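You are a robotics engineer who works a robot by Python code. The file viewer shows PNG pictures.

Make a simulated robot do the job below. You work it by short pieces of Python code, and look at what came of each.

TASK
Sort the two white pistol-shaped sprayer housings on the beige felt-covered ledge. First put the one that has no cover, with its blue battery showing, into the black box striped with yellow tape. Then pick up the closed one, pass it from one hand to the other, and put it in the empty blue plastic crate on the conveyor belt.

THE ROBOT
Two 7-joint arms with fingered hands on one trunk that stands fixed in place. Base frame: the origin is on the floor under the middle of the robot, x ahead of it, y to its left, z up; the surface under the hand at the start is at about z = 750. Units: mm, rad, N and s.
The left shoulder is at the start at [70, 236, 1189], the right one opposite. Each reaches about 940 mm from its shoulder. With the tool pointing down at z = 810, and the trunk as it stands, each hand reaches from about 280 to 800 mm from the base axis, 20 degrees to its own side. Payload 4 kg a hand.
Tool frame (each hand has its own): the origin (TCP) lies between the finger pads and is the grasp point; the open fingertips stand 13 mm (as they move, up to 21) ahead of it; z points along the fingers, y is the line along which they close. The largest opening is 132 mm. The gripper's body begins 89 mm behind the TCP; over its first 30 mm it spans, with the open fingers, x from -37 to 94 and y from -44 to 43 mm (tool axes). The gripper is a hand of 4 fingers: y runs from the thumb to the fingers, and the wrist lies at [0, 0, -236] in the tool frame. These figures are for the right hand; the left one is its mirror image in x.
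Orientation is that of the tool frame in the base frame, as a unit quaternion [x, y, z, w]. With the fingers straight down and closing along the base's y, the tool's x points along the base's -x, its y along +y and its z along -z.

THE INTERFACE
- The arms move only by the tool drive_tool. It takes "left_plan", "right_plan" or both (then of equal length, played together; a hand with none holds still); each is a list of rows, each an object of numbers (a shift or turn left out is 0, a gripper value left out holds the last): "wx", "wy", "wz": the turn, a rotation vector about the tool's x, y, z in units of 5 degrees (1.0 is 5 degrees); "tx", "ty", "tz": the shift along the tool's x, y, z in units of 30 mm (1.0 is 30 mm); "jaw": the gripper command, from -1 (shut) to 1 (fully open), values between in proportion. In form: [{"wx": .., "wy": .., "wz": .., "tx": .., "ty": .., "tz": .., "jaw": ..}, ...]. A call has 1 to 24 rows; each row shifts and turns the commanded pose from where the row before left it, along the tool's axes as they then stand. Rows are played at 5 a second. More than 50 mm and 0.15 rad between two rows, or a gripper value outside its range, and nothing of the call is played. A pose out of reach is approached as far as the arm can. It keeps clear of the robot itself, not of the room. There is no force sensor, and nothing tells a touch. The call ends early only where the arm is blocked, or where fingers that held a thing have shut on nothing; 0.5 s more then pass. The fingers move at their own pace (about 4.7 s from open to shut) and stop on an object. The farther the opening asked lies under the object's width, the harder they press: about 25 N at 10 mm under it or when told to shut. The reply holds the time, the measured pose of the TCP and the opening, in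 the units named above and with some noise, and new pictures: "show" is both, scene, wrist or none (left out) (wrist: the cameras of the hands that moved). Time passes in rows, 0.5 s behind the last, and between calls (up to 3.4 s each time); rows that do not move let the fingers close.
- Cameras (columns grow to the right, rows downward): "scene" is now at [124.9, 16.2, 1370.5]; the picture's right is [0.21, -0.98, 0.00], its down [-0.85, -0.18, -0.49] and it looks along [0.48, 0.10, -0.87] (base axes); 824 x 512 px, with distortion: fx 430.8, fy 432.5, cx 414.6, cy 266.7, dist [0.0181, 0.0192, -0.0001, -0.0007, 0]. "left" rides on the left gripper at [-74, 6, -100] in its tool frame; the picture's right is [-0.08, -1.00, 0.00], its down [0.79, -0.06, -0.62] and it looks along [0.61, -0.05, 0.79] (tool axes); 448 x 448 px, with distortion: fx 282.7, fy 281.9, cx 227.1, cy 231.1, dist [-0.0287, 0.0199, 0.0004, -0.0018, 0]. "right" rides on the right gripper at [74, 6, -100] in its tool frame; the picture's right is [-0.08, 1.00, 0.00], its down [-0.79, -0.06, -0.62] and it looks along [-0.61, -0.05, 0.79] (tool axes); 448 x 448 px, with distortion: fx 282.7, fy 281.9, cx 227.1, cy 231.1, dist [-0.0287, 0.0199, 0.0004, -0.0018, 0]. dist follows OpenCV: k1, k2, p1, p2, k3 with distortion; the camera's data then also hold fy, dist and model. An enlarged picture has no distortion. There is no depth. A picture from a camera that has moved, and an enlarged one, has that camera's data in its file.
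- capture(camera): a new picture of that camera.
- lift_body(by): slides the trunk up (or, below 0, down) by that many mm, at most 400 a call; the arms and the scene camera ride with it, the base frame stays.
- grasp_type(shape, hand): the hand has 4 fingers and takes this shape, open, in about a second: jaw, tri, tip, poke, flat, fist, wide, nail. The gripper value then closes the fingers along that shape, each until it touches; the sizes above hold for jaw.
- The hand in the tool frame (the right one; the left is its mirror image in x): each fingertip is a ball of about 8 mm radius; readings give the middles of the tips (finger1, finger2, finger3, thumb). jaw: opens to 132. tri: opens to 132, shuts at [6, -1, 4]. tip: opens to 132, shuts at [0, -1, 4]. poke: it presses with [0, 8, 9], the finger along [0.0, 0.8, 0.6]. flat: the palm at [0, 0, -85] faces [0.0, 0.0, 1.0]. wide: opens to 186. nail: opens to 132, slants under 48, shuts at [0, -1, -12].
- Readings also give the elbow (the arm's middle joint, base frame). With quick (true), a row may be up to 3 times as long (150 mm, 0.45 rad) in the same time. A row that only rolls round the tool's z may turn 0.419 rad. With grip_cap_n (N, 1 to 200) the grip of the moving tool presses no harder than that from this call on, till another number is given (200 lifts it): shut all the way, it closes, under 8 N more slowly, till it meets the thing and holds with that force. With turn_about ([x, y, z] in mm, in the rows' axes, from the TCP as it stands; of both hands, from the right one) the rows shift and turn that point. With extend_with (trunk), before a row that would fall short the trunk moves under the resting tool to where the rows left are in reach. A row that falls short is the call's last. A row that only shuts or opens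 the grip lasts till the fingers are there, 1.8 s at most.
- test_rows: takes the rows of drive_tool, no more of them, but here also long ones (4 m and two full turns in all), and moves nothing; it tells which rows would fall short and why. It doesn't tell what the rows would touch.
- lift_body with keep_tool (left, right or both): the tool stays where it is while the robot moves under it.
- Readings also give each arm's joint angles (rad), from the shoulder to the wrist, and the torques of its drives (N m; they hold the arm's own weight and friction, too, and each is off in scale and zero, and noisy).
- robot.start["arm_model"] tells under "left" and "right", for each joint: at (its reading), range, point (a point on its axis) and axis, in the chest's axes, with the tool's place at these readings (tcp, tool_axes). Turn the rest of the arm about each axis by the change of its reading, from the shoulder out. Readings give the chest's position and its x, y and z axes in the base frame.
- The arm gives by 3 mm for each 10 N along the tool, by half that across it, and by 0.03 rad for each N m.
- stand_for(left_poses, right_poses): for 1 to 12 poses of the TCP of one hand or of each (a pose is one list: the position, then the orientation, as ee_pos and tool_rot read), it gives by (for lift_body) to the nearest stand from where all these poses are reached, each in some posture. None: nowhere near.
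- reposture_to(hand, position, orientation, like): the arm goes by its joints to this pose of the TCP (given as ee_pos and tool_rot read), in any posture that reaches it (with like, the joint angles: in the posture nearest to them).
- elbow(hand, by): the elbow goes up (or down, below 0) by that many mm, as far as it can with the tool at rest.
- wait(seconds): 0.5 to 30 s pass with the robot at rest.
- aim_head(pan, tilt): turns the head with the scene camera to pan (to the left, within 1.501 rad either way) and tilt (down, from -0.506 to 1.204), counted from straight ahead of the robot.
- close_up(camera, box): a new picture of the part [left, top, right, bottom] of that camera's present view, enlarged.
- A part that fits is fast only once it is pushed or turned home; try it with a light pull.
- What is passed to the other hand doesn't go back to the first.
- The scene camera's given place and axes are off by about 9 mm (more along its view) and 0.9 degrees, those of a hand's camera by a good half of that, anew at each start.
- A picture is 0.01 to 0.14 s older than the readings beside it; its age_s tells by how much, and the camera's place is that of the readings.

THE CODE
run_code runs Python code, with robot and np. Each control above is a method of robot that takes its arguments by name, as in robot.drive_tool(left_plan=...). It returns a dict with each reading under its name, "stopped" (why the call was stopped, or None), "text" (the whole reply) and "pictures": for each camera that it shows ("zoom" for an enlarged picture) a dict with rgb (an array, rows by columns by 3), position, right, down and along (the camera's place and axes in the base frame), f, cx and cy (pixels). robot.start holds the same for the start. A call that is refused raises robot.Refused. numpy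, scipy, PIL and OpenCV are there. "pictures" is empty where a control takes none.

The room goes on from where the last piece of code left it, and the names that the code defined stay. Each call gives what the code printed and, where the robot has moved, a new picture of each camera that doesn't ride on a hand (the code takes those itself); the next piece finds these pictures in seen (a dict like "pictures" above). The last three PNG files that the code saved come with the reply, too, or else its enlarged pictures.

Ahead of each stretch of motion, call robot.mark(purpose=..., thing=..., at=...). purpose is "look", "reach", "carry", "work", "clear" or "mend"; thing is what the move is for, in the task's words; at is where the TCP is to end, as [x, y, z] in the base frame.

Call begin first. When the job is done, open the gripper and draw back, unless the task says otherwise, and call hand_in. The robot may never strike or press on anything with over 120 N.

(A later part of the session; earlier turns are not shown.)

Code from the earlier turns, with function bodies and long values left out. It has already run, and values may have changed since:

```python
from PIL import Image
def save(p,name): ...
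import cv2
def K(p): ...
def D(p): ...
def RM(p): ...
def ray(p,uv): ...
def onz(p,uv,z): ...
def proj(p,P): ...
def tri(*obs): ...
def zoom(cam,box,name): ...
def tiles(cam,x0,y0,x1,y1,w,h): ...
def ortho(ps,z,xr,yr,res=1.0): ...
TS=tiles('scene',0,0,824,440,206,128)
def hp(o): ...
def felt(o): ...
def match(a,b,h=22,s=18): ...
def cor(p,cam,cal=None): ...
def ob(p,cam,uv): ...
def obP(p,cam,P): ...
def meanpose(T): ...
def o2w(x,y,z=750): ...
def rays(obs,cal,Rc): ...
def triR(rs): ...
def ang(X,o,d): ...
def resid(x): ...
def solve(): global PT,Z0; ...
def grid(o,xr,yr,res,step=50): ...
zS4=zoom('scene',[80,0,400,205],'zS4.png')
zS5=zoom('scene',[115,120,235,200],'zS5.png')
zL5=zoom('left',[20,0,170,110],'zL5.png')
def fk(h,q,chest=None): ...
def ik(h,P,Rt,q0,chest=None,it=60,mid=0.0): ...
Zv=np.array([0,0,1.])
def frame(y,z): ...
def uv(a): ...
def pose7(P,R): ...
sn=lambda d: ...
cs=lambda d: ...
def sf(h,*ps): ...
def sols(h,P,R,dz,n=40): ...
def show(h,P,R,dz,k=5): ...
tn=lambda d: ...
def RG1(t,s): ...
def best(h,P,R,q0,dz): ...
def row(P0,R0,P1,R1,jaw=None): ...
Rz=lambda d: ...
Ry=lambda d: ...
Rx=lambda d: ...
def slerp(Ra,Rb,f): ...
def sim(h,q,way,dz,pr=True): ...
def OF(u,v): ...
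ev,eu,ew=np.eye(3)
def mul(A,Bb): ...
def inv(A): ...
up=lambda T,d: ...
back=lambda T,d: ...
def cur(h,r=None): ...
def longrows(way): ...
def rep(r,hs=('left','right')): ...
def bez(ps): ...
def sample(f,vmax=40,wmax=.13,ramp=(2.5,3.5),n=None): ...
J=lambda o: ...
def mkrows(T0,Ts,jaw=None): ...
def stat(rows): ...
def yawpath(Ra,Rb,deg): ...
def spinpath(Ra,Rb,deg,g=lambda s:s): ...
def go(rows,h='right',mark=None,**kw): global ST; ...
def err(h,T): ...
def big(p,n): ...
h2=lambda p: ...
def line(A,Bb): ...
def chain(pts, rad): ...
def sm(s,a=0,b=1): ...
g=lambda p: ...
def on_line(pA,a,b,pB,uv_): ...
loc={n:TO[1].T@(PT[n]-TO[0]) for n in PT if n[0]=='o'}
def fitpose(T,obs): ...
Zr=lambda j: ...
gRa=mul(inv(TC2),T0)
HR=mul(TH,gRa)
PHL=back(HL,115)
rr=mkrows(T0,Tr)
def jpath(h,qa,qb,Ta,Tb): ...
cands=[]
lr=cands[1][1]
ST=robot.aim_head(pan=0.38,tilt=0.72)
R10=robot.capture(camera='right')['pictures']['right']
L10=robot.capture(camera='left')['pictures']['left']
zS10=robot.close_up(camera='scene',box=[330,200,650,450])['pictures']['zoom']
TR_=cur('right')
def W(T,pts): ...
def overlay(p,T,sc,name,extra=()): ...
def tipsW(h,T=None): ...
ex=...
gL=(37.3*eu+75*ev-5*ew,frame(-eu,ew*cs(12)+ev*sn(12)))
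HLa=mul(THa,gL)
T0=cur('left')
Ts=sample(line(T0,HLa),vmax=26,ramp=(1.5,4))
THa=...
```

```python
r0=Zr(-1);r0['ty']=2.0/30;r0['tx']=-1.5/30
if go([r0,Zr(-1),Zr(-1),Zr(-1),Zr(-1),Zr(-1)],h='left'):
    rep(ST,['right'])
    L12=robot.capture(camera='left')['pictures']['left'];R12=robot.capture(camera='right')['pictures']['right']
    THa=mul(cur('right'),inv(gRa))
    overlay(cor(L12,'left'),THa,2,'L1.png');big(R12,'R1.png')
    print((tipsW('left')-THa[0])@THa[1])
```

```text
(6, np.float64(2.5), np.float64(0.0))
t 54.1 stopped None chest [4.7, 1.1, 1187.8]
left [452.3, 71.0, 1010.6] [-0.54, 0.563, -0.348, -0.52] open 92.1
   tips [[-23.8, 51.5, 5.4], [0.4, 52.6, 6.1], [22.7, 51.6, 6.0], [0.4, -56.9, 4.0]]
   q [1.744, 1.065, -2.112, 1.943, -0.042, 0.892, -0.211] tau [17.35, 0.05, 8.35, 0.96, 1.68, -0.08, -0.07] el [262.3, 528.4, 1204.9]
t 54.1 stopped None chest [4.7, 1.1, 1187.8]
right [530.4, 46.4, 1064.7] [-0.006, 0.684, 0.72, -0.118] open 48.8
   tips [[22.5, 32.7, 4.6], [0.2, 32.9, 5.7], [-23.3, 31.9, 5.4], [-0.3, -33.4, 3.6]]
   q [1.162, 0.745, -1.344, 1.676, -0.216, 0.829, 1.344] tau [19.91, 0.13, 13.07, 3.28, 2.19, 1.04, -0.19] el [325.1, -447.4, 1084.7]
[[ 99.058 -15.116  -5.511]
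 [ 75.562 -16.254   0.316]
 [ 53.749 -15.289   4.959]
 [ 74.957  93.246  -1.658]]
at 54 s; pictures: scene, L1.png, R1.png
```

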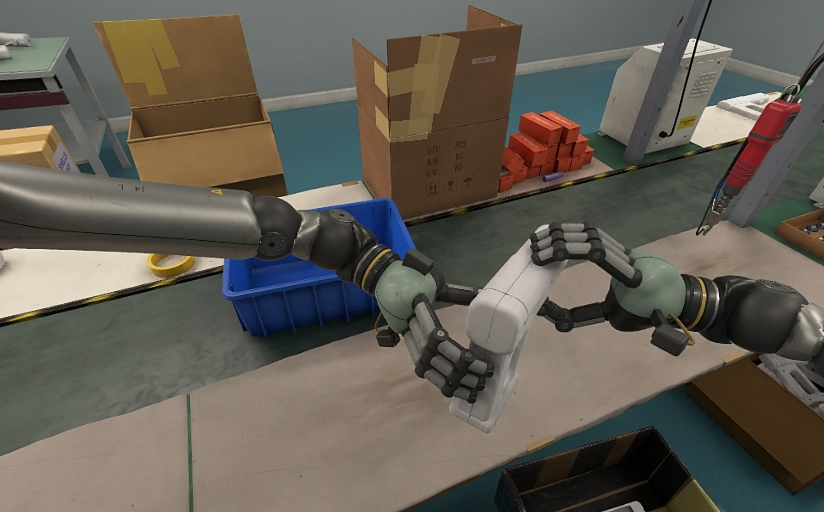

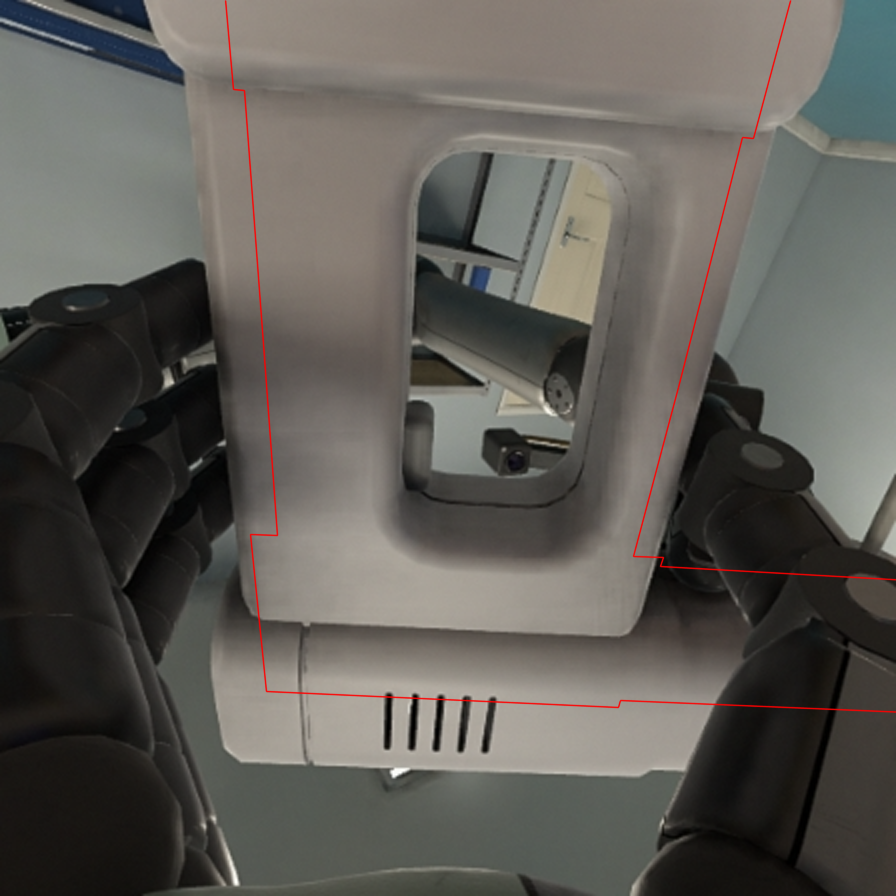

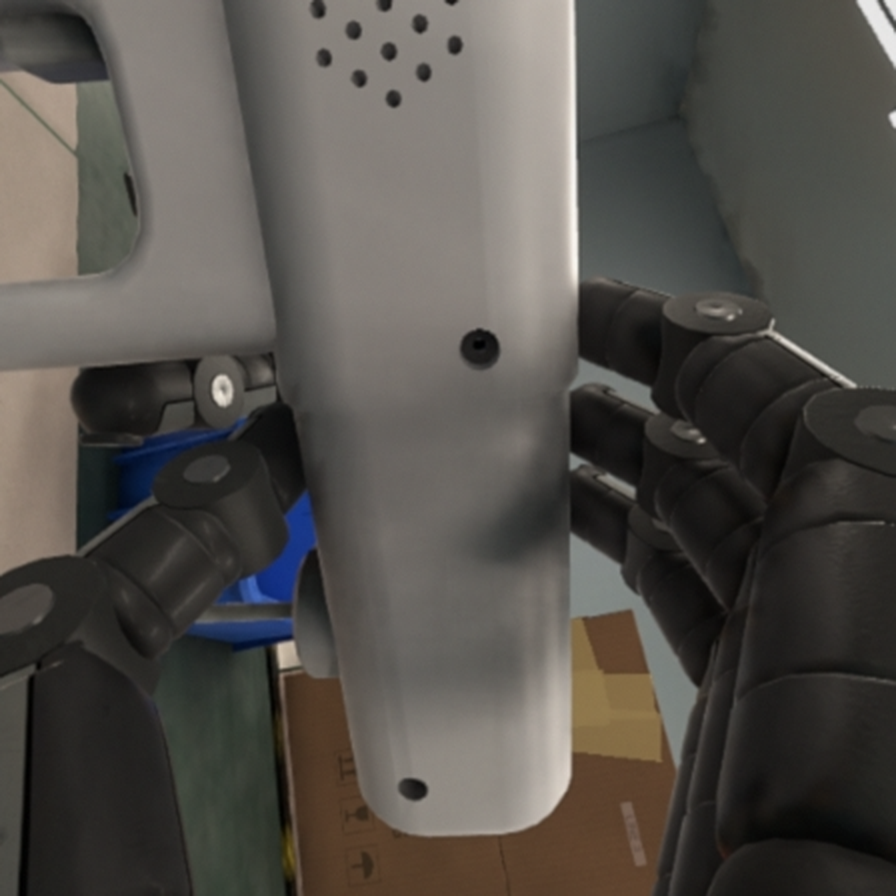

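```python
gLa=mul(inv(THa),cur('left'));print(gLa[0])
T0=cur('right');RBk=back(T0,200)
robot.mark(purpose='clear',thing='closed sprayer housing, passed to the left hand',at=[float(x) for x in RBk[0]])
ST=robot.drive_tool(right_plan=[Zr(J(68))]);rep(ST)
L13=robot.capture(camera='left')['pictures']['left']
sh=cv2.phaseCorrelate(g(L12)[290:390,110:300],g(L13)[290:390,110:300]);print(sh)
if np.hypot(*sh[0])<5 and ST['right_opening']>63 and ST['left_opening']>88:
    T0=cur('right');Ts=sample(line(T0,RBk),vmax=38,ramp=(3.5,2))
    go(mkrows(T0,Ts,[J(68)]*3+[1.0]*(len(Ts)-3)))
L13=robot.capture(camera='left')['pictures']['left'];R13=robot.capture(camera='right')['pictures']['right']
big(L13,'L1.png');big(R13,'R1.png')
```

```text
[74.58  36.349 -5.692]
t 55.4 stopped None chest [4.7, 1.1, 1187.8]
left [452.7, 71.1, 1011.0] [-0.54, 0.563, -0.346, -0.521] open 85.6
   tips [[-23.0, 51.1, 5.0], [0.0, 50.5, 5.7], [22.2, 50.8, 4.9], [-0.1, -53.8, 2.9]]
   q [1.742, 1.063, -2.112, 1.939, -0.042, 0.892, -0.209] tau [18.13, -0.19, 9.86, 1.07, 2.24, 0.36, -0.07] el [262.3, 528.4, 1204.9]
right [530.1, 46.4, 1065.1] [-0.005, 0.684, 0.719, -0.119] open 67.6
   tips [[23.0, 42.1, 5.2], [-0.2, 41.8, 5.6], [-23.1, 42.2, 5.3], [-0.4, -44.3, 3.1]]
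   q [1.162, 0.747, -1.344, 1.677, -0.216, 0.827, 1.346] tau [18.08, 0.79, 12.03, 2.69, 1.69, 0.56, -0.3] el [325.1, -447.4, 1084.7]
((-1.030044533505631, 0.3358667190044571), 0.9793411235014597)
at 55 s; pictures: scene, L1.png, R1.png
```

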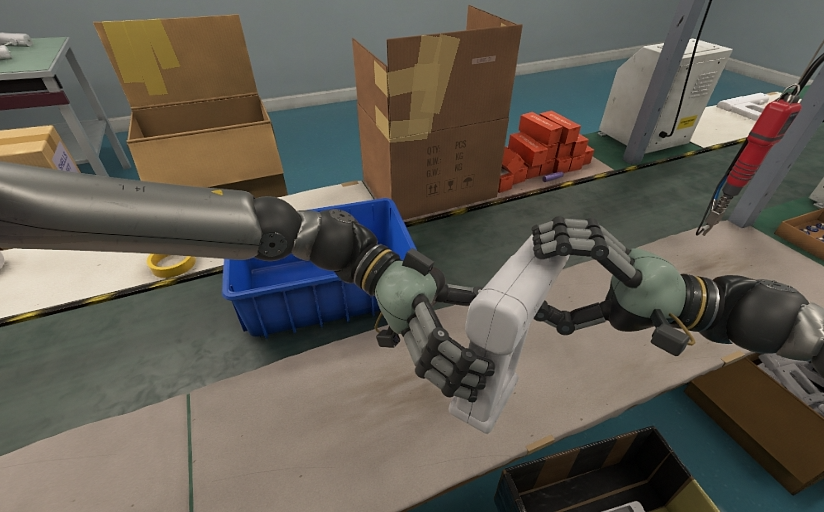

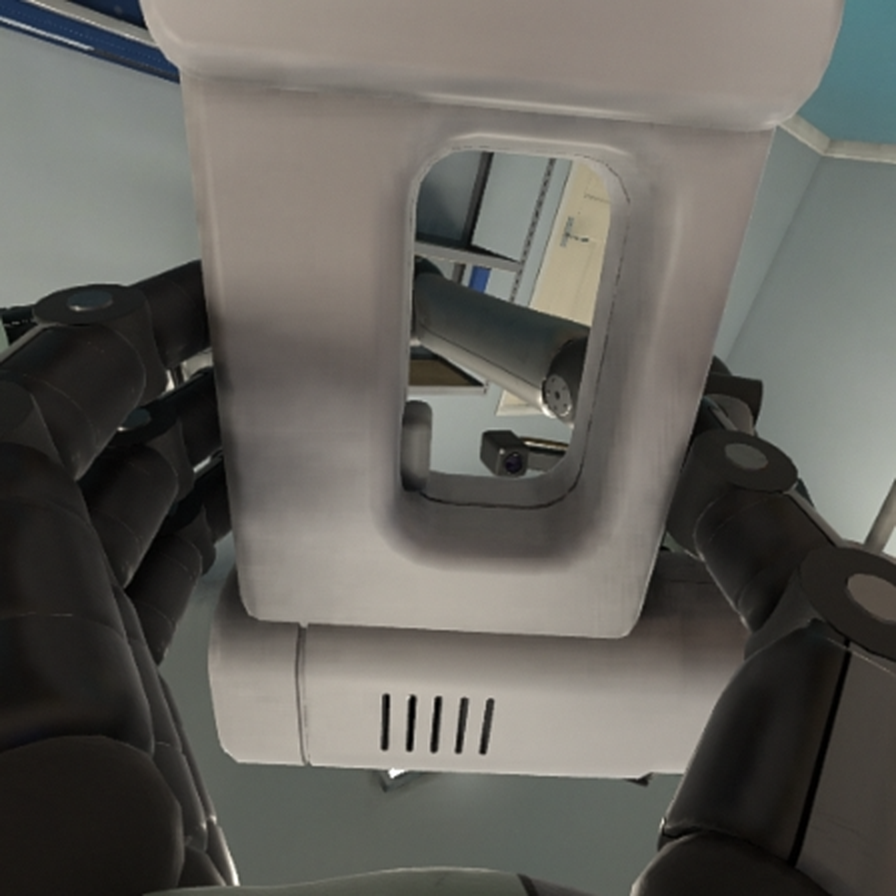

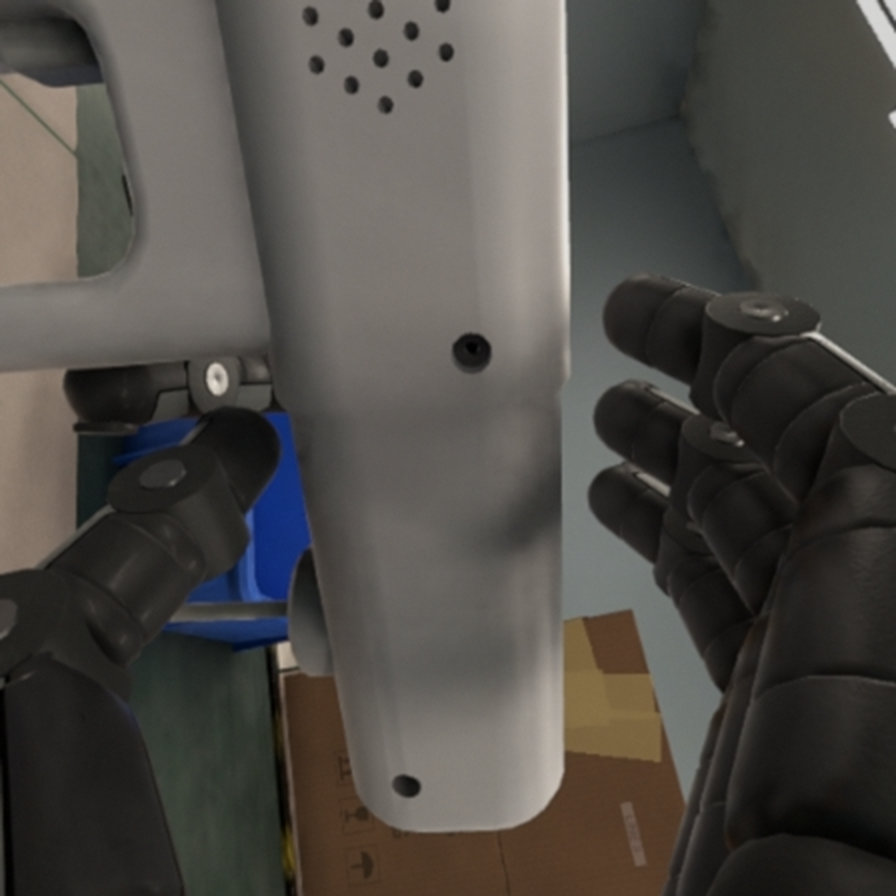

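```python
T0=cur('right');Ts=sample(line(T0,RBk),vmax=38,ramp=(3.5,2))
go(mkrows(T0,Ts,[J(68)]*3+[J(100)]*(len(Ts)-3)));rep(ST,['left'])
R14=robot.capture(camera='right')['pictures']['right'];big(R14,'R1.png')
L14=robot.capture(camera='left')['pictures']['left']
s5,l5,s4=cor(zS5,'scene'),cor(zL5,'left'),cor(zS4,'scene')
print('seam',tri((s5,(160,169)),(l5,(146,144))))
print('rib foot',tri((s5,(577,476)),(l5,(337,88))),tri((s5,(760,414)),(l5,(413,13))))
TSc=[cor(t,'scene') for t in TS]
a=(480,920);b=(240,690)
Image.fromarray(grid(np.clip(ortho(TSc,872,a,b,.5)*1.5,0,255).astype(np.uint8),a,b,.5,100)).save('g1.png')
```

```text
(8, np.float64(32.2), np.float64(0.001))
t 57.9 stopped None chest [4.8, -0.3, 1188.0]
right [565.1, -151.4, 1053.4] [-0.005, 0.684, 0.719, -0.119] open 97.9
   tips [[23.4, 56.6, 5.1], [0.1, 57.9, 5.1], [-22.7, 57.3, 5.6], [-0.2, -58.8, 2.4]]
   q [1.215, 0.983, -1.395, 1.435, -0.267, 1.302, 1.278] tau [18.37, 2.17, 11.69, 1.34, 1.19, 0.67, -0.29] el [277.1, -504.7, 1114.5]
t 57.9 stopped None chest [4.8, -0.3, 1188.0]
left [453.2, 70.1, 1010.4] [-0.54, 0.563, -0.347, -0.521] open 85.6
   tips [[-23.0, 51.1, 5.0], [0.0, 50.5, 5.7], [22.2, 50.8, 4.9], [-0.1, -53.8, 2.9]]
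   q [1.742, 1.065, -2.11, 1.941, -0.042, 0.892, -0.208] tau [18.35, -0.58, 9.6, 0.96, 2.24, 0.34, -0.08] el [260.4, 525.1, 1205.0]
seam (array([512.304, 545.439, 871.99 ]), [0.1, 0.1])
rib foot (array([528.392, 499.981, 747.479]), [0.2, 0.2]) (array([561.339, 459.434, 746.611]), [0.3, 0.3])
at 58 s; pictures: scene, R1.png, g1.png
```

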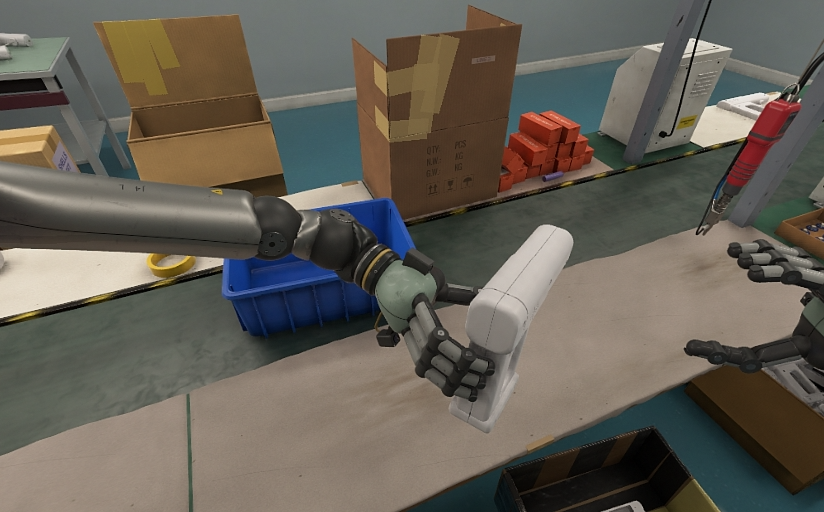

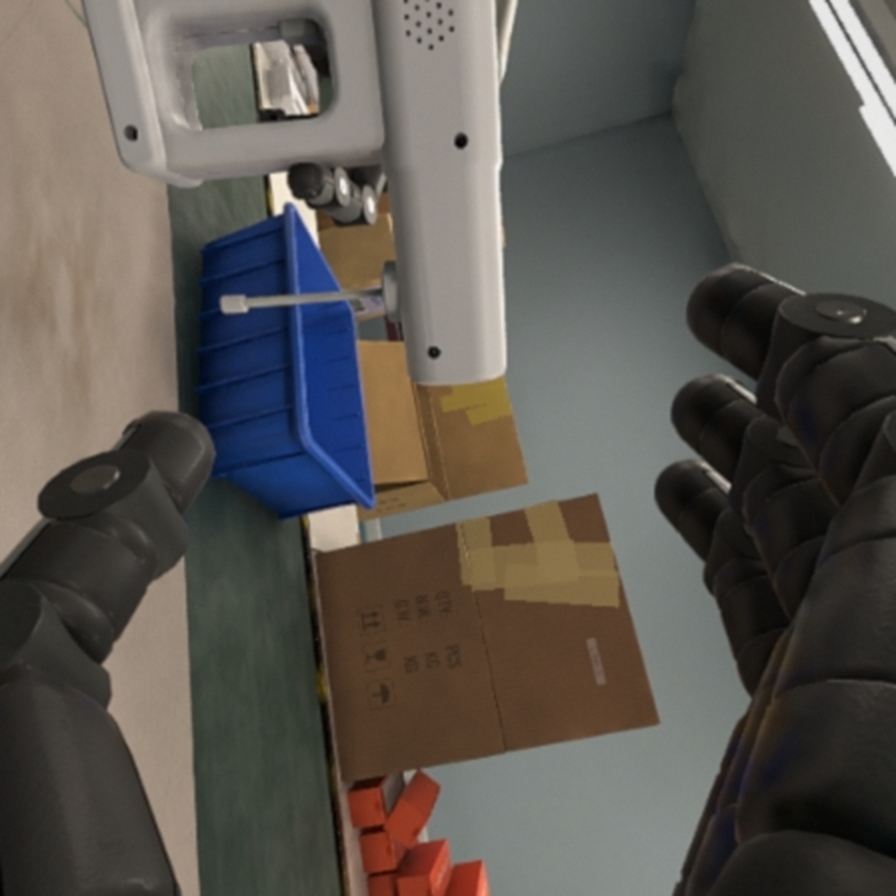

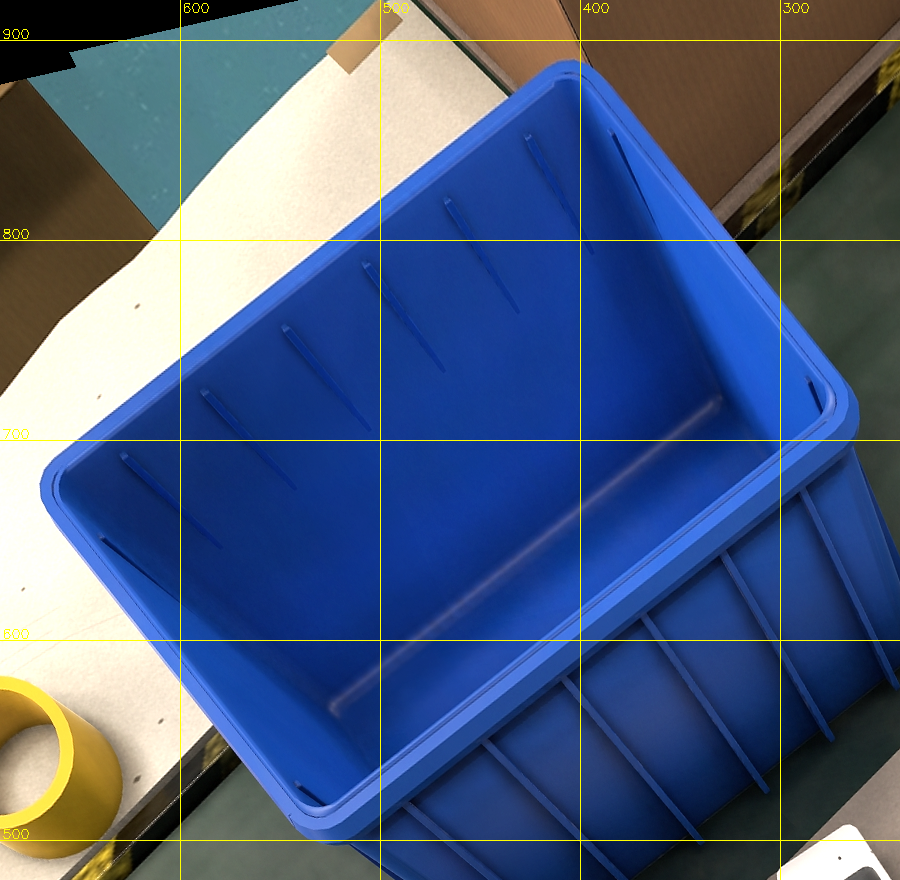

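```python
r14,r13=cor(R14,'right'),cor(R13,'right')
TL_=cur('left')
Tn=fitpose(mul(TL_,inv(gLa)),[(r14,h2(p),loc[n],.7) for n,p in[('c mid',(461,141)),('c nose',(433,352)),('c butt front',(131,133))]]+[(r13,h2(p),loc[n],.7) for n,p in[('c mid',(472,352)),('c nose',(406,786)),('c g1',(385,104)),('c g2',(317,65)),('c g3',(446,52))]])
gLb=mul(inv(Tn),TL_);print(gLb[0])
cu=np.array([.619,-.7854,0]);cu/=np.linalg.norm(cu);cv_=np.array([-cu[1],cu[0],0])
print('near bottom outer',[round(onz(s5,p,745)@cv_,1) for p in[(520,468),(650,427),(800,376)]],'near rim inner',[round(onz(s5,p,873)@cv_,1) for p in[(300,152),(700,33)]])
KC=840*cv_+64*cu
TK=(KC+Zv*(749+26.2)-90*cu-69.5*cv_,OF(cu,cv_));KL=mul(TK,gLb);AK=up(KL,150);print(KL[0])
pb=bez([TL_[0],TL_[0]+[40,150,20],AK[0]+[-20,-30,70],AK[0]])
Ts=sample(lambda s:(pb(s),slerp(TL_[1],AK[1],min(1,s/.88))),n=24,vmax=32,wmax=.125,ramp=(3,3))
hull=np.array([[v,u,w] for u,v in[(-15,-19),(200,-16),(200,35),(149,131),(85,158),(-8,158)] for w in(-27,27)])
print([int((hull@o[1].T+o[0])[:,2].min()) for T in Ts for o in[mul(T,inv(gLb))]])
print([int((hull@o[1].T+o[0])[:,1].min()) for T in Ts for o in[mul(T,inv(gLb))]])
rows=mkrows(TL_,Ts);print(stat(rows));print(robot.test_rows(left_plan=rows)['text'][:200])
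print(robot.test_rows(left_plan=longrows([TL_]+Ts[1::2]+[KL,up(KL,200)]))['text'][:200])
```

```text
shift(v,u,w) [ 0.6 -1.2 -6.6] rot [ 0.9 -1.1 -0.2] res [1.  1.4 0.1 1.5 0.7 0.6 0.9 0.3]
[73.901 37.732 -1.072]
near bottom outer [np.float64(737.0), np.float64(735.9), np.float64(736.0)] near rim inner [np.float64(729.8), np.float64(728.3)]
[670.45  513.467 776.272]
[920, 921, 922, 924, 925, 926, 927, 926, 925, 925, 924, 923, 923, 923, 923, 922, 922, 922, 922, 922, 922, 916, 904, 898]
[13, 21, 33, 46, 60, 73, 87, 101, 115, 130, 145, 160, 175, 191, 207, 223, 240, 257, 273, 288, 302, 316, 326, 330]
(24, np.float64(24.2), np.float64(0.095))
every row is in reach
left fingertips at the last pose, as now bent (base frame): [[657.0, 569.0, 925.0], [639.0, 555.0, 920.0], [621.0, 542.0, 914.0], [703.0, 472.0, 924.0]]
every row is in reach
left fingertips at the last pose, as now bent (base frame): [[656.0, 569.0, 975.0], [638.0, 556.0, 970.0], [621.0, 542.0, 964.0], [703.0, 473.0, 974.0]]
at 58 s; pictures: scene
```

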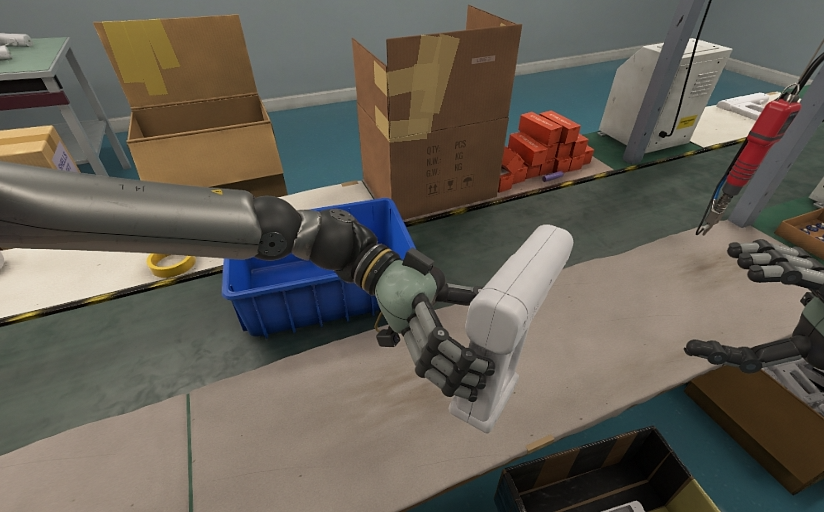

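```python
zS12=robot.close_up(camera='scene',box=[390,210,630,450])['pictures']['zoom']
overlay(cor(zS12,'scene'),Tn,1.5,'z0.png')
KC=838*cv_+64*cu
TK=(KC+Zv*(749+26.2)-90*cu-69.5*cv_,OF(cu,cv_));KL=mul(TK,gLb);AK=up(KL,150)
pb=bez([TL_[0],TL_[0]+[40,150,20],AK[0]+[-20,-30,70],AK[0]])
Ts=sample(lambda s:(pb(s),slerp(TL_[1],AK[1],min(1,s/.88))),n=22,vmax=32,wmax=.125,ramp=(3,3))
if go(mkrows(TL_,Ts),h='left',mark=('carry','closed sprayer housing',KL[0])):
    err('left',AK)
    L15=robot.capture(camera='left')['pictures']['left'];big(L15,'L1.png')
    zS13=robot.close_up(camera='scene',box=[205,170,445,345])['pictures']['zoom']
    overlay(cor(zS13,'scene'),mul(cur('left'),inv(gLb)),1.5,'z.png')
```

```text
(22, np.float64(26.6), np.float64(0.104))
t 62.8 stopped None chest [5.3, 0.2, 1187.5]
left [667.0, 514.6, 926.1] [-0.326, 0.938, 0.031, 0.115] open 85.7
   tips [[-23.0, 51.1, 5.0], [0.0, 50.5, 5.7], [22.2, 50.8, 4.9], [-0.1, -53.8, 2.9]]
   q [1.962, 0.798, -2.241, 1.075, -1.194, 0.237, -2.19] tau [23.84, -4.39, 6.49, -3.88, 0.7, -0.35, -0.06] el [318.7, 464.4, 1269.3]
err [-1.9  2.4 -0.2] [-0.07  0.31  0.26]
at 63 s; pictures: scene, z0.png, L1.png, z.png
```

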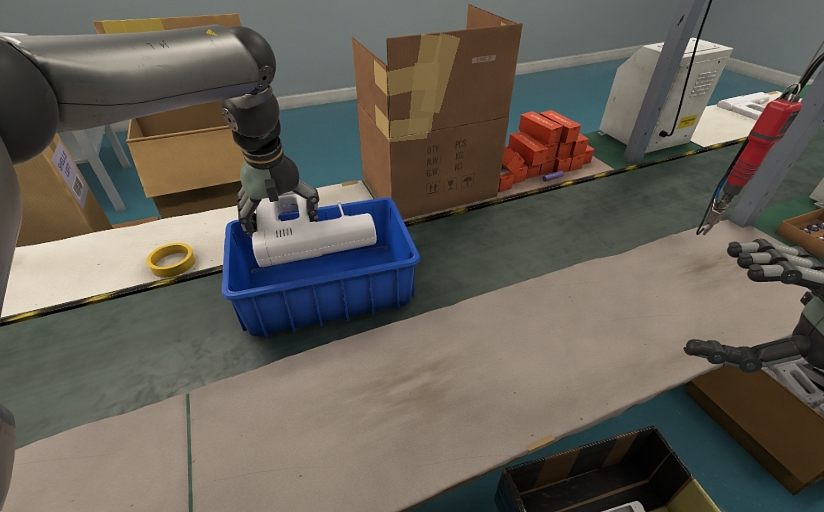

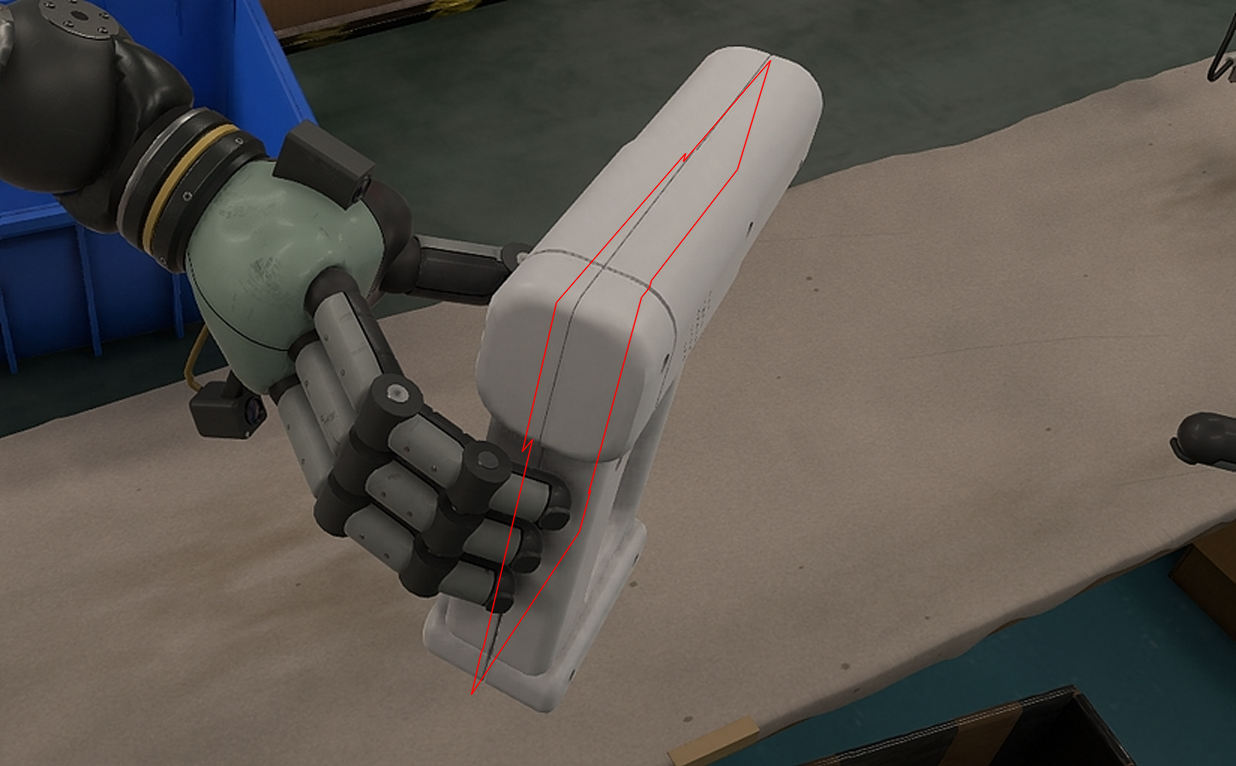

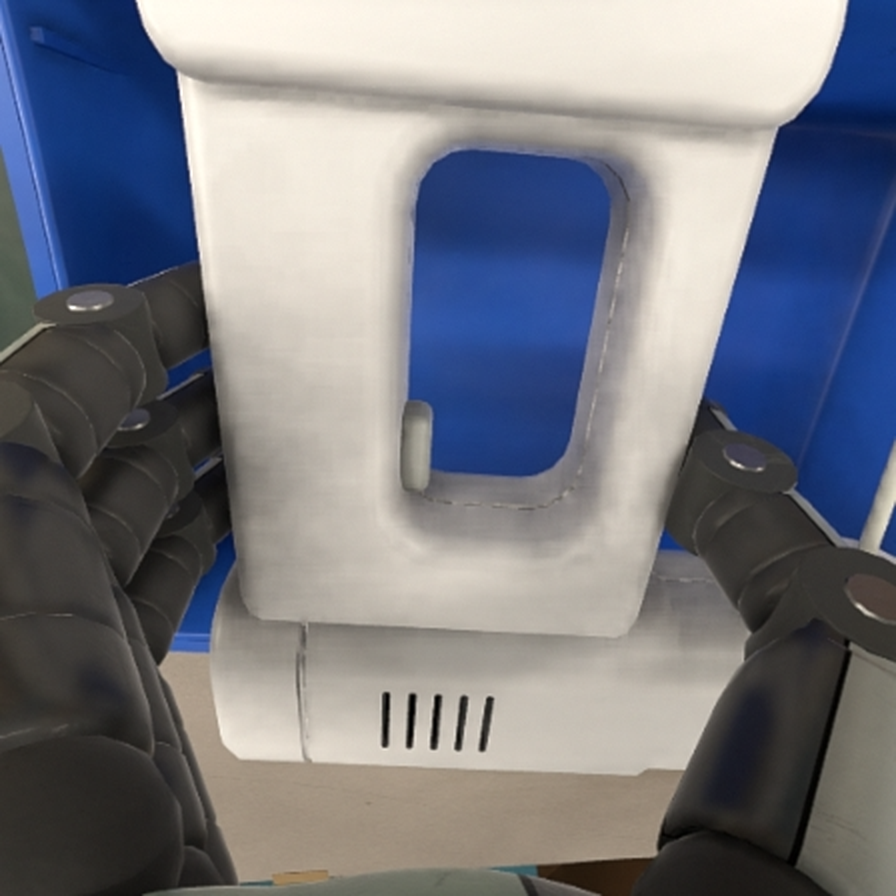

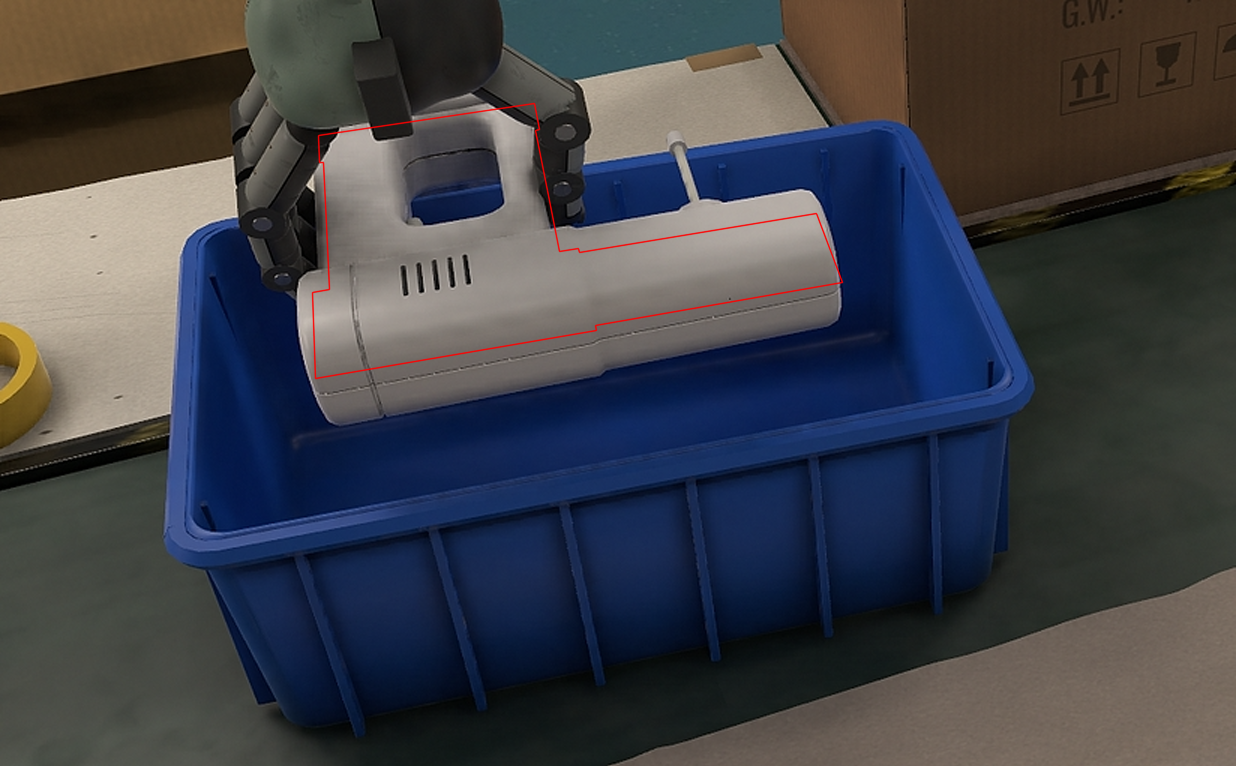

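```python
l15=cor(L15,'left');s13=cor(zS13,'scene');h15=lambda p:((p[0]+.5)/1.5-.5,(p[1]+.5)/1.5-.5)
nl=lambda P:(round(float(P@cv_),1),round(float(P@cu),1),round(float(P[2]),1))
print('far-left rib',nl(tri((l15,h2((37,35))),(s13,h15((213,278))))[0]),nl(onz(l15,h2((37,35)),866.8)),nl(onz(s13,h15((213,278)),866.8)))
print('near-left rib',nl(tri((s5,(208,124)),(l5,(133,80)))[0]),nl(onz(s13,h15((204,505)),866.8)))
print('right ribs',nl(onz(s13,h15((904,167)),866.8)),nl(onz(s13,h15((991,362)),866.8)))
print('near rim by left cam',nl(onz(l15,h2((190,632)),872)),nl(onz(l15,h2((190,652)),868)))
print('left rim by left cam',nl(onz(l15,h2((5,50)),872)),nl(onz(l15,h2((55,280)),872)))
gLc=(gLa[0]+[-1,.6,.8],gLa[1])
Tn=mul(cur('left'),inv(gLc))
print([nl(P) for P in W(Tn,[(-15,-19,0),(93,-19,0),(194,-16,0),(-10,158,0),(87,158,0)])])
print('seam seen',[nl(onz(s13,h15(p),W(Tn,[q])[0][2])) for p,q in[((380,385),(6,-19,0)),((598,342),(93,-19,0)),((830,294),(190,-16,0))]])
print('slot',[ (nl(X),e) for a_,b_ in[((385,693),(403,267)),((385,746),(405,294)),((490,699),(465,256)),((484,751),(468,283))] for X,e in[tri((l15,h2(a_)),(s13,h15(b_)))]])
```

```text
far-left rib (918.2, -101.7, 863.9) (918.1, -101.7, 866.8) (912.5, -99.5, 866.8)
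near-left rib (757.2, -100.0, 866.8) (754.5, -99.5, 866.8)
right ribs (914.9, 229.8, 866.8) (754.9, 229.5, 866.8)
near rim by left cam (731.0, -85.3, 872.0) (716.8, -88.5, 868.0)
left rim by left cam (913.4, -106.9, 872.0) (859.6, -107.4, 872.0)
[(749.9, -43.0, 918.1), (750.0, 65.0, 920.0), (753.1, 165.9, 921.8), (926.9, -38.3, 922.4), (927.0, 58.7, 924.1)]
seam seen [(745.9, -20.5, 918.5), (747.6, 64.3, 920.0), (750.8, 159.7, 921.8)]
slot [((783.2, -5.3, 945.8), [0.7, 0.7]), ((764.9, -5.1, 945.7), [0.5, 0.5]), ((782.9, 19.1, 946.4), [0.5, 0.5]), ((764.6, 19.3, 946.3), [0.2, 0.2])]
at 63 s; pictures: none, as the robot has not moved
```

```python
KC=837.6*cv_+65*cu
TK=(KC+Zv*(749+26.2)-90*cu-69.5*cv_,OF(cu,cv_));KL=mul(TK,gLc);print(KL[0])
T0=cur('left');Ts=sample(line(T0,KL),vmax=22,ramp=(1.5,6))
if go(mkrows(T0,Ts),h='left',mark=('carry','closed sprayer housing',KL[0])):
    err('left',KL)
    L16=robot.capture(camera='left')['pictures']['left'];big(L16,'L1.png')
    zS14=robot.close_up(camera='scene',box=[205,170,445,345])['pictures']['zoom']
    overlay(cor(zS14,'scene'),mul(cur('left'),inv(gLc)),1.5,'z.png')
    print(cv2.phaseCorrelate(g(L15)[290:385,110:300],g(L16)[290:385,110:300]))
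```

```text
[668.447 511.612 780.092]
(10, np.float64(20.4), np.float64(0.004))
t 65.2 stopped None chest [6.0, -0.9, 1188.3]
left [668.7, 510.1, 780.9] [-0.326, 0.939, 0.033, 0.102] open 85.7
   tips [[-23.0, 51.1, 5.0], [0.0, 50.5, 5.7], [22.2, 50.8, 4.9], [-0.1, -53.8, 2.9]]
   q [1.628, 0.747, -2.159, 0.937, -0.998, 0.176, -2.183] tau [25.7, 0.96, 5.71, -3.07, 0.52, -0.54, -0.02] el [342.0, 451.5, 1187.8]
err [ 0.3 -1.5  0.8] [-0.27  0.04  0.17]
((-0.055537467603912205, -0.034252258516822565), 0.8824217391924726)
at 65 s; pictures: scene, L1.png, z.png
```

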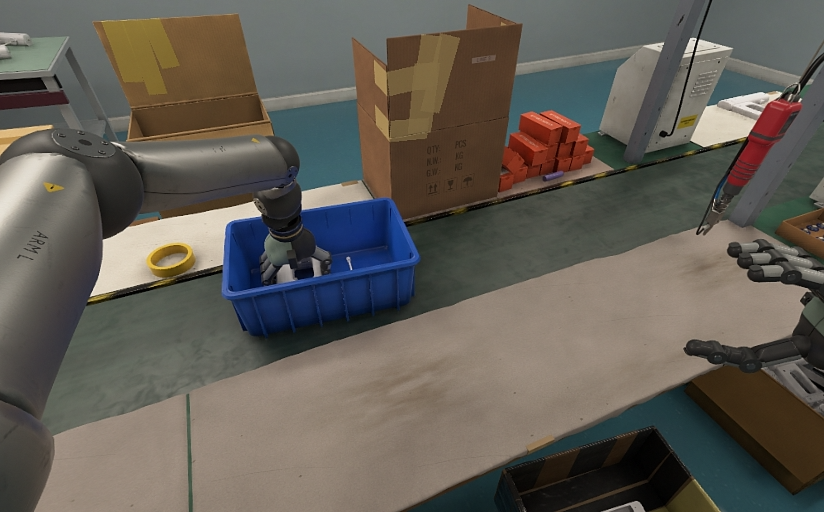

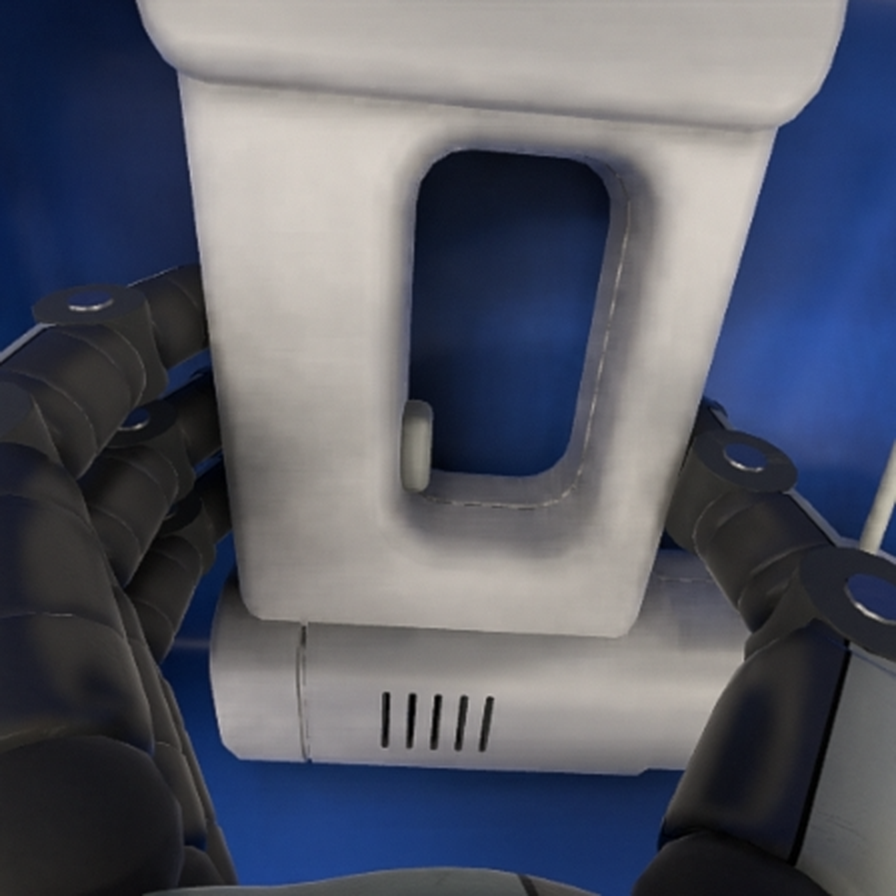

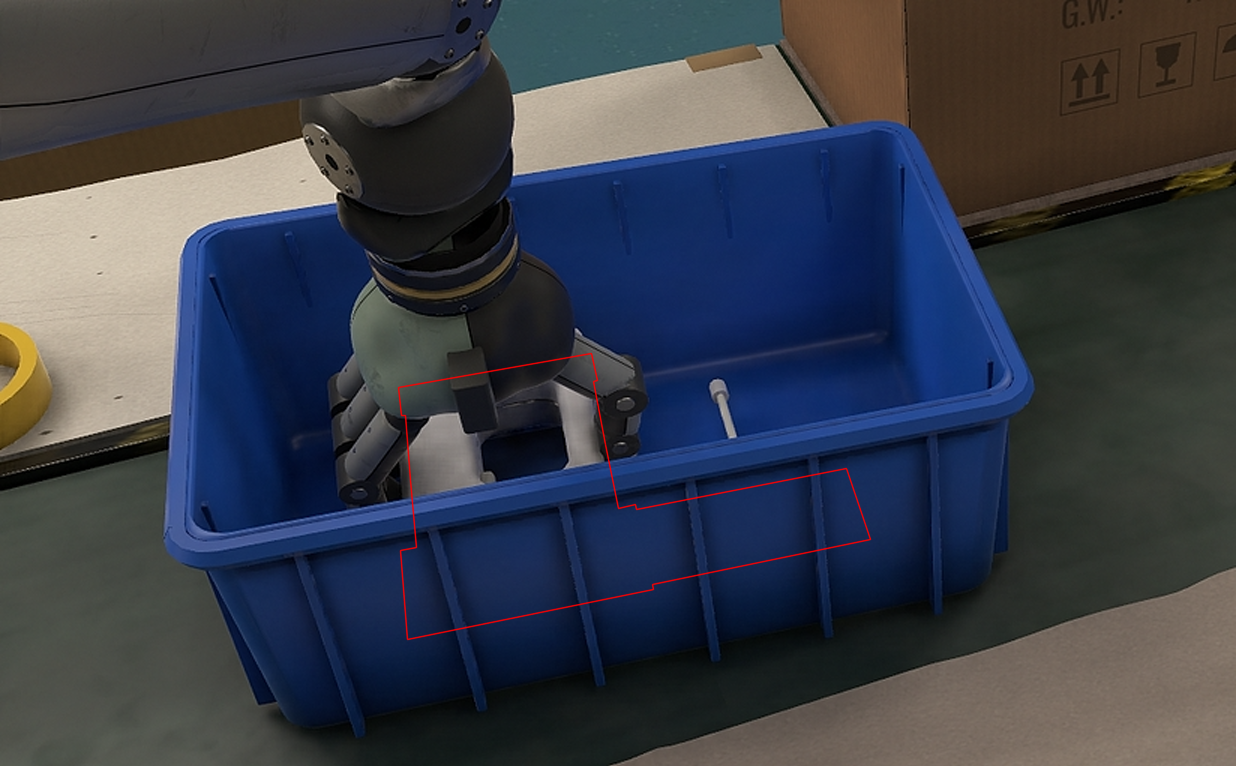

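```python
T0=cur('left');Ts=[up(T0,-2),up(T0,-4)]
if go(mkrows(T0,Ts),h='left',mark=('carry','closed sprayer housing',Ts[-1][0])):
    err('left',Ts[-1])
    L17=robot.capture(camera='left')['pictures']['left'];big(L17,'L1.png')
    print(cv2.phaseCorrelate(g(L16)[290:385,110:300],g(L17)[290:385,110:300]),cv2.phaseCorrelate(g(L16)[10:130,100:380],g(L17)[10:130,100:380]))
```

```text
(2, np.float64(2.0), np.float64(0.0))
t 65.8 stopped None chest [6.0, -1.0, 1188.3]
left [668.9, 508.6, 776.7] [-0.326, 0.939, 0.033, 0.102] open 85.7
   tips [[-23.0, 51.1, 5.0], [0.0, 50.5, 5.7], [22.2, 50.8, 4.9], [-0.1, -53.8, 2.9]]
   q [1.62, 0.742, -2.159, 0.927, -0.993, 0.18, -2.183] tau [24.02, 0.11, 5.13, -3.3, 0.48, -0.35, -0.01] el [344.7, 451.9, 1182.3]
err [ 0.2 -1.5 -0.2] [0. 0. 0.]
((-0.29776245725626893, 0.6002373090615052), 0.9115061572649412) ((-0.1891430811395196, 0.285359430028862), 0.9598518380412349)
at 66 s; pictures: scene, L1.png
```

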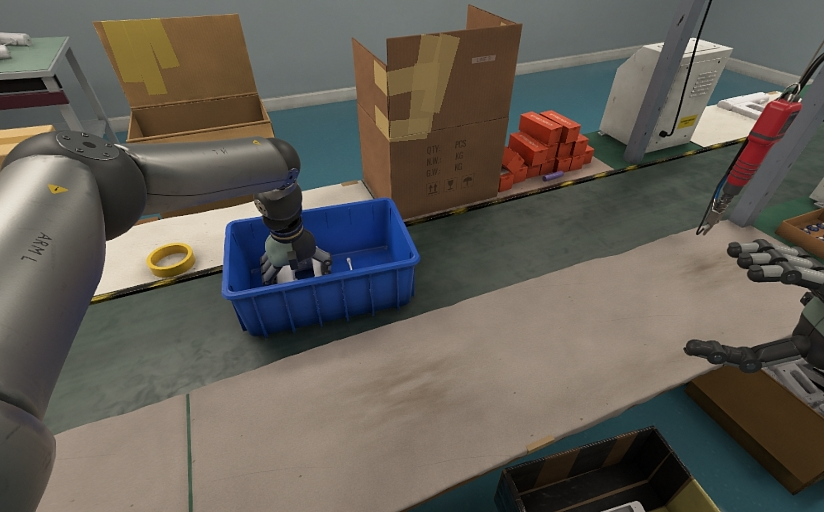

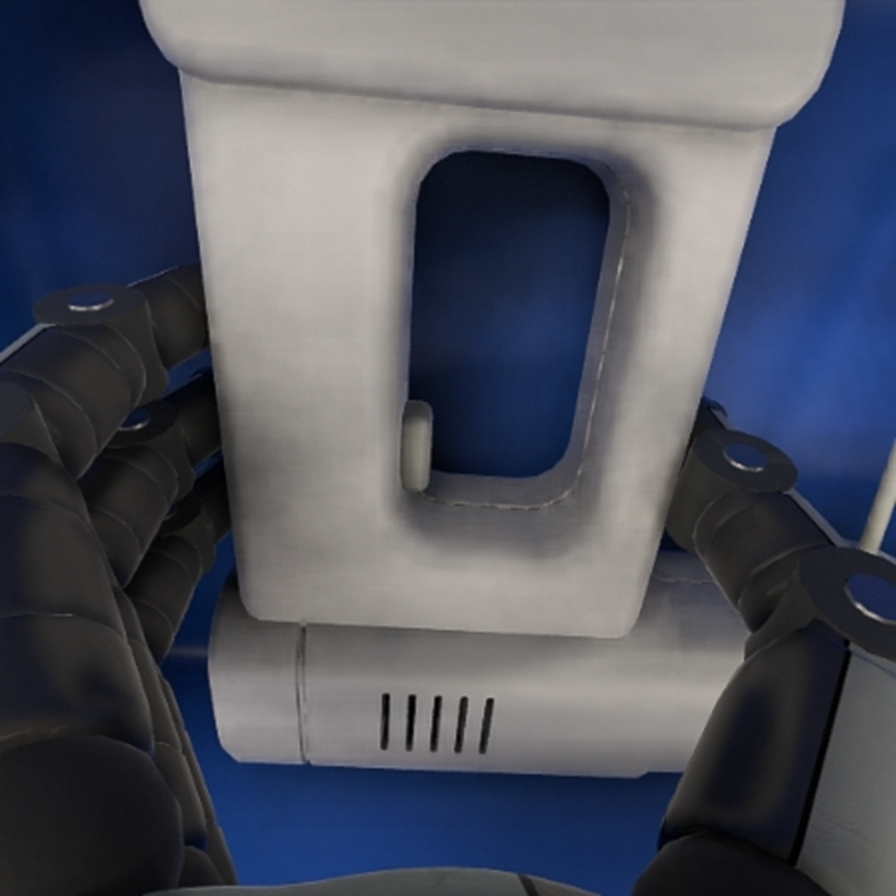

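```python
T0=cur('left');Pe=T0[0]+Zv*230-40*cv_
pb=bez([T0[0],T0[0]+Zv*150,Pe])
Ts=sample(lambda s:(pb(s),T0[1]),vmax=40,ramp=(3.5,2))
if go([Zr(J(116))]+mkrows(T0,Ts,[J(116)]*3+[1.0]*(len(Ts)-3)),h='left',mark=('clear','closed sprayer housing',Pe)):
    L18=robot.capture(camera='left')['pictures']['left'];big(L18,'L1.png')
    zS15=zoom('scene',[205,170,445,345],'z.png')
    zoom('scene',[470,400,750,512],'z2.png')
    print(cv2.phaseCorrelate(g(zS13)[330:500,100:700],g(zS15)[330:500,100:700]))
```

```text
(9, np.float64(37.9), np.float64(0.0))
t 69.5 stopped None chest [5.7, -0.9, 1188.7]
left [637.0, 485.6, 1005.4] [-0.326, 0.939, 0.035, 0.101] open 131.8
   tips [[-22.3, 73.7, 5.2], [-0.5, 73.8, 5.1], [22.7, 74.6, 4.6], [0.6, -76.3, 3.9]]
   q [2.136, 0.819, -2.204, 1.211, -1.389, 0.243, -2.149] tau [21.89, -4.78, 7.1, -2.91, 0.32, -0.52, -0.05] el [296.8, 471.9, 1309.4]
((0.2038172530400857, 0.6303668076871958), 0.7393005790004024)
at 70 s; pictures: scene, L1.png, z.png, z2.png
```

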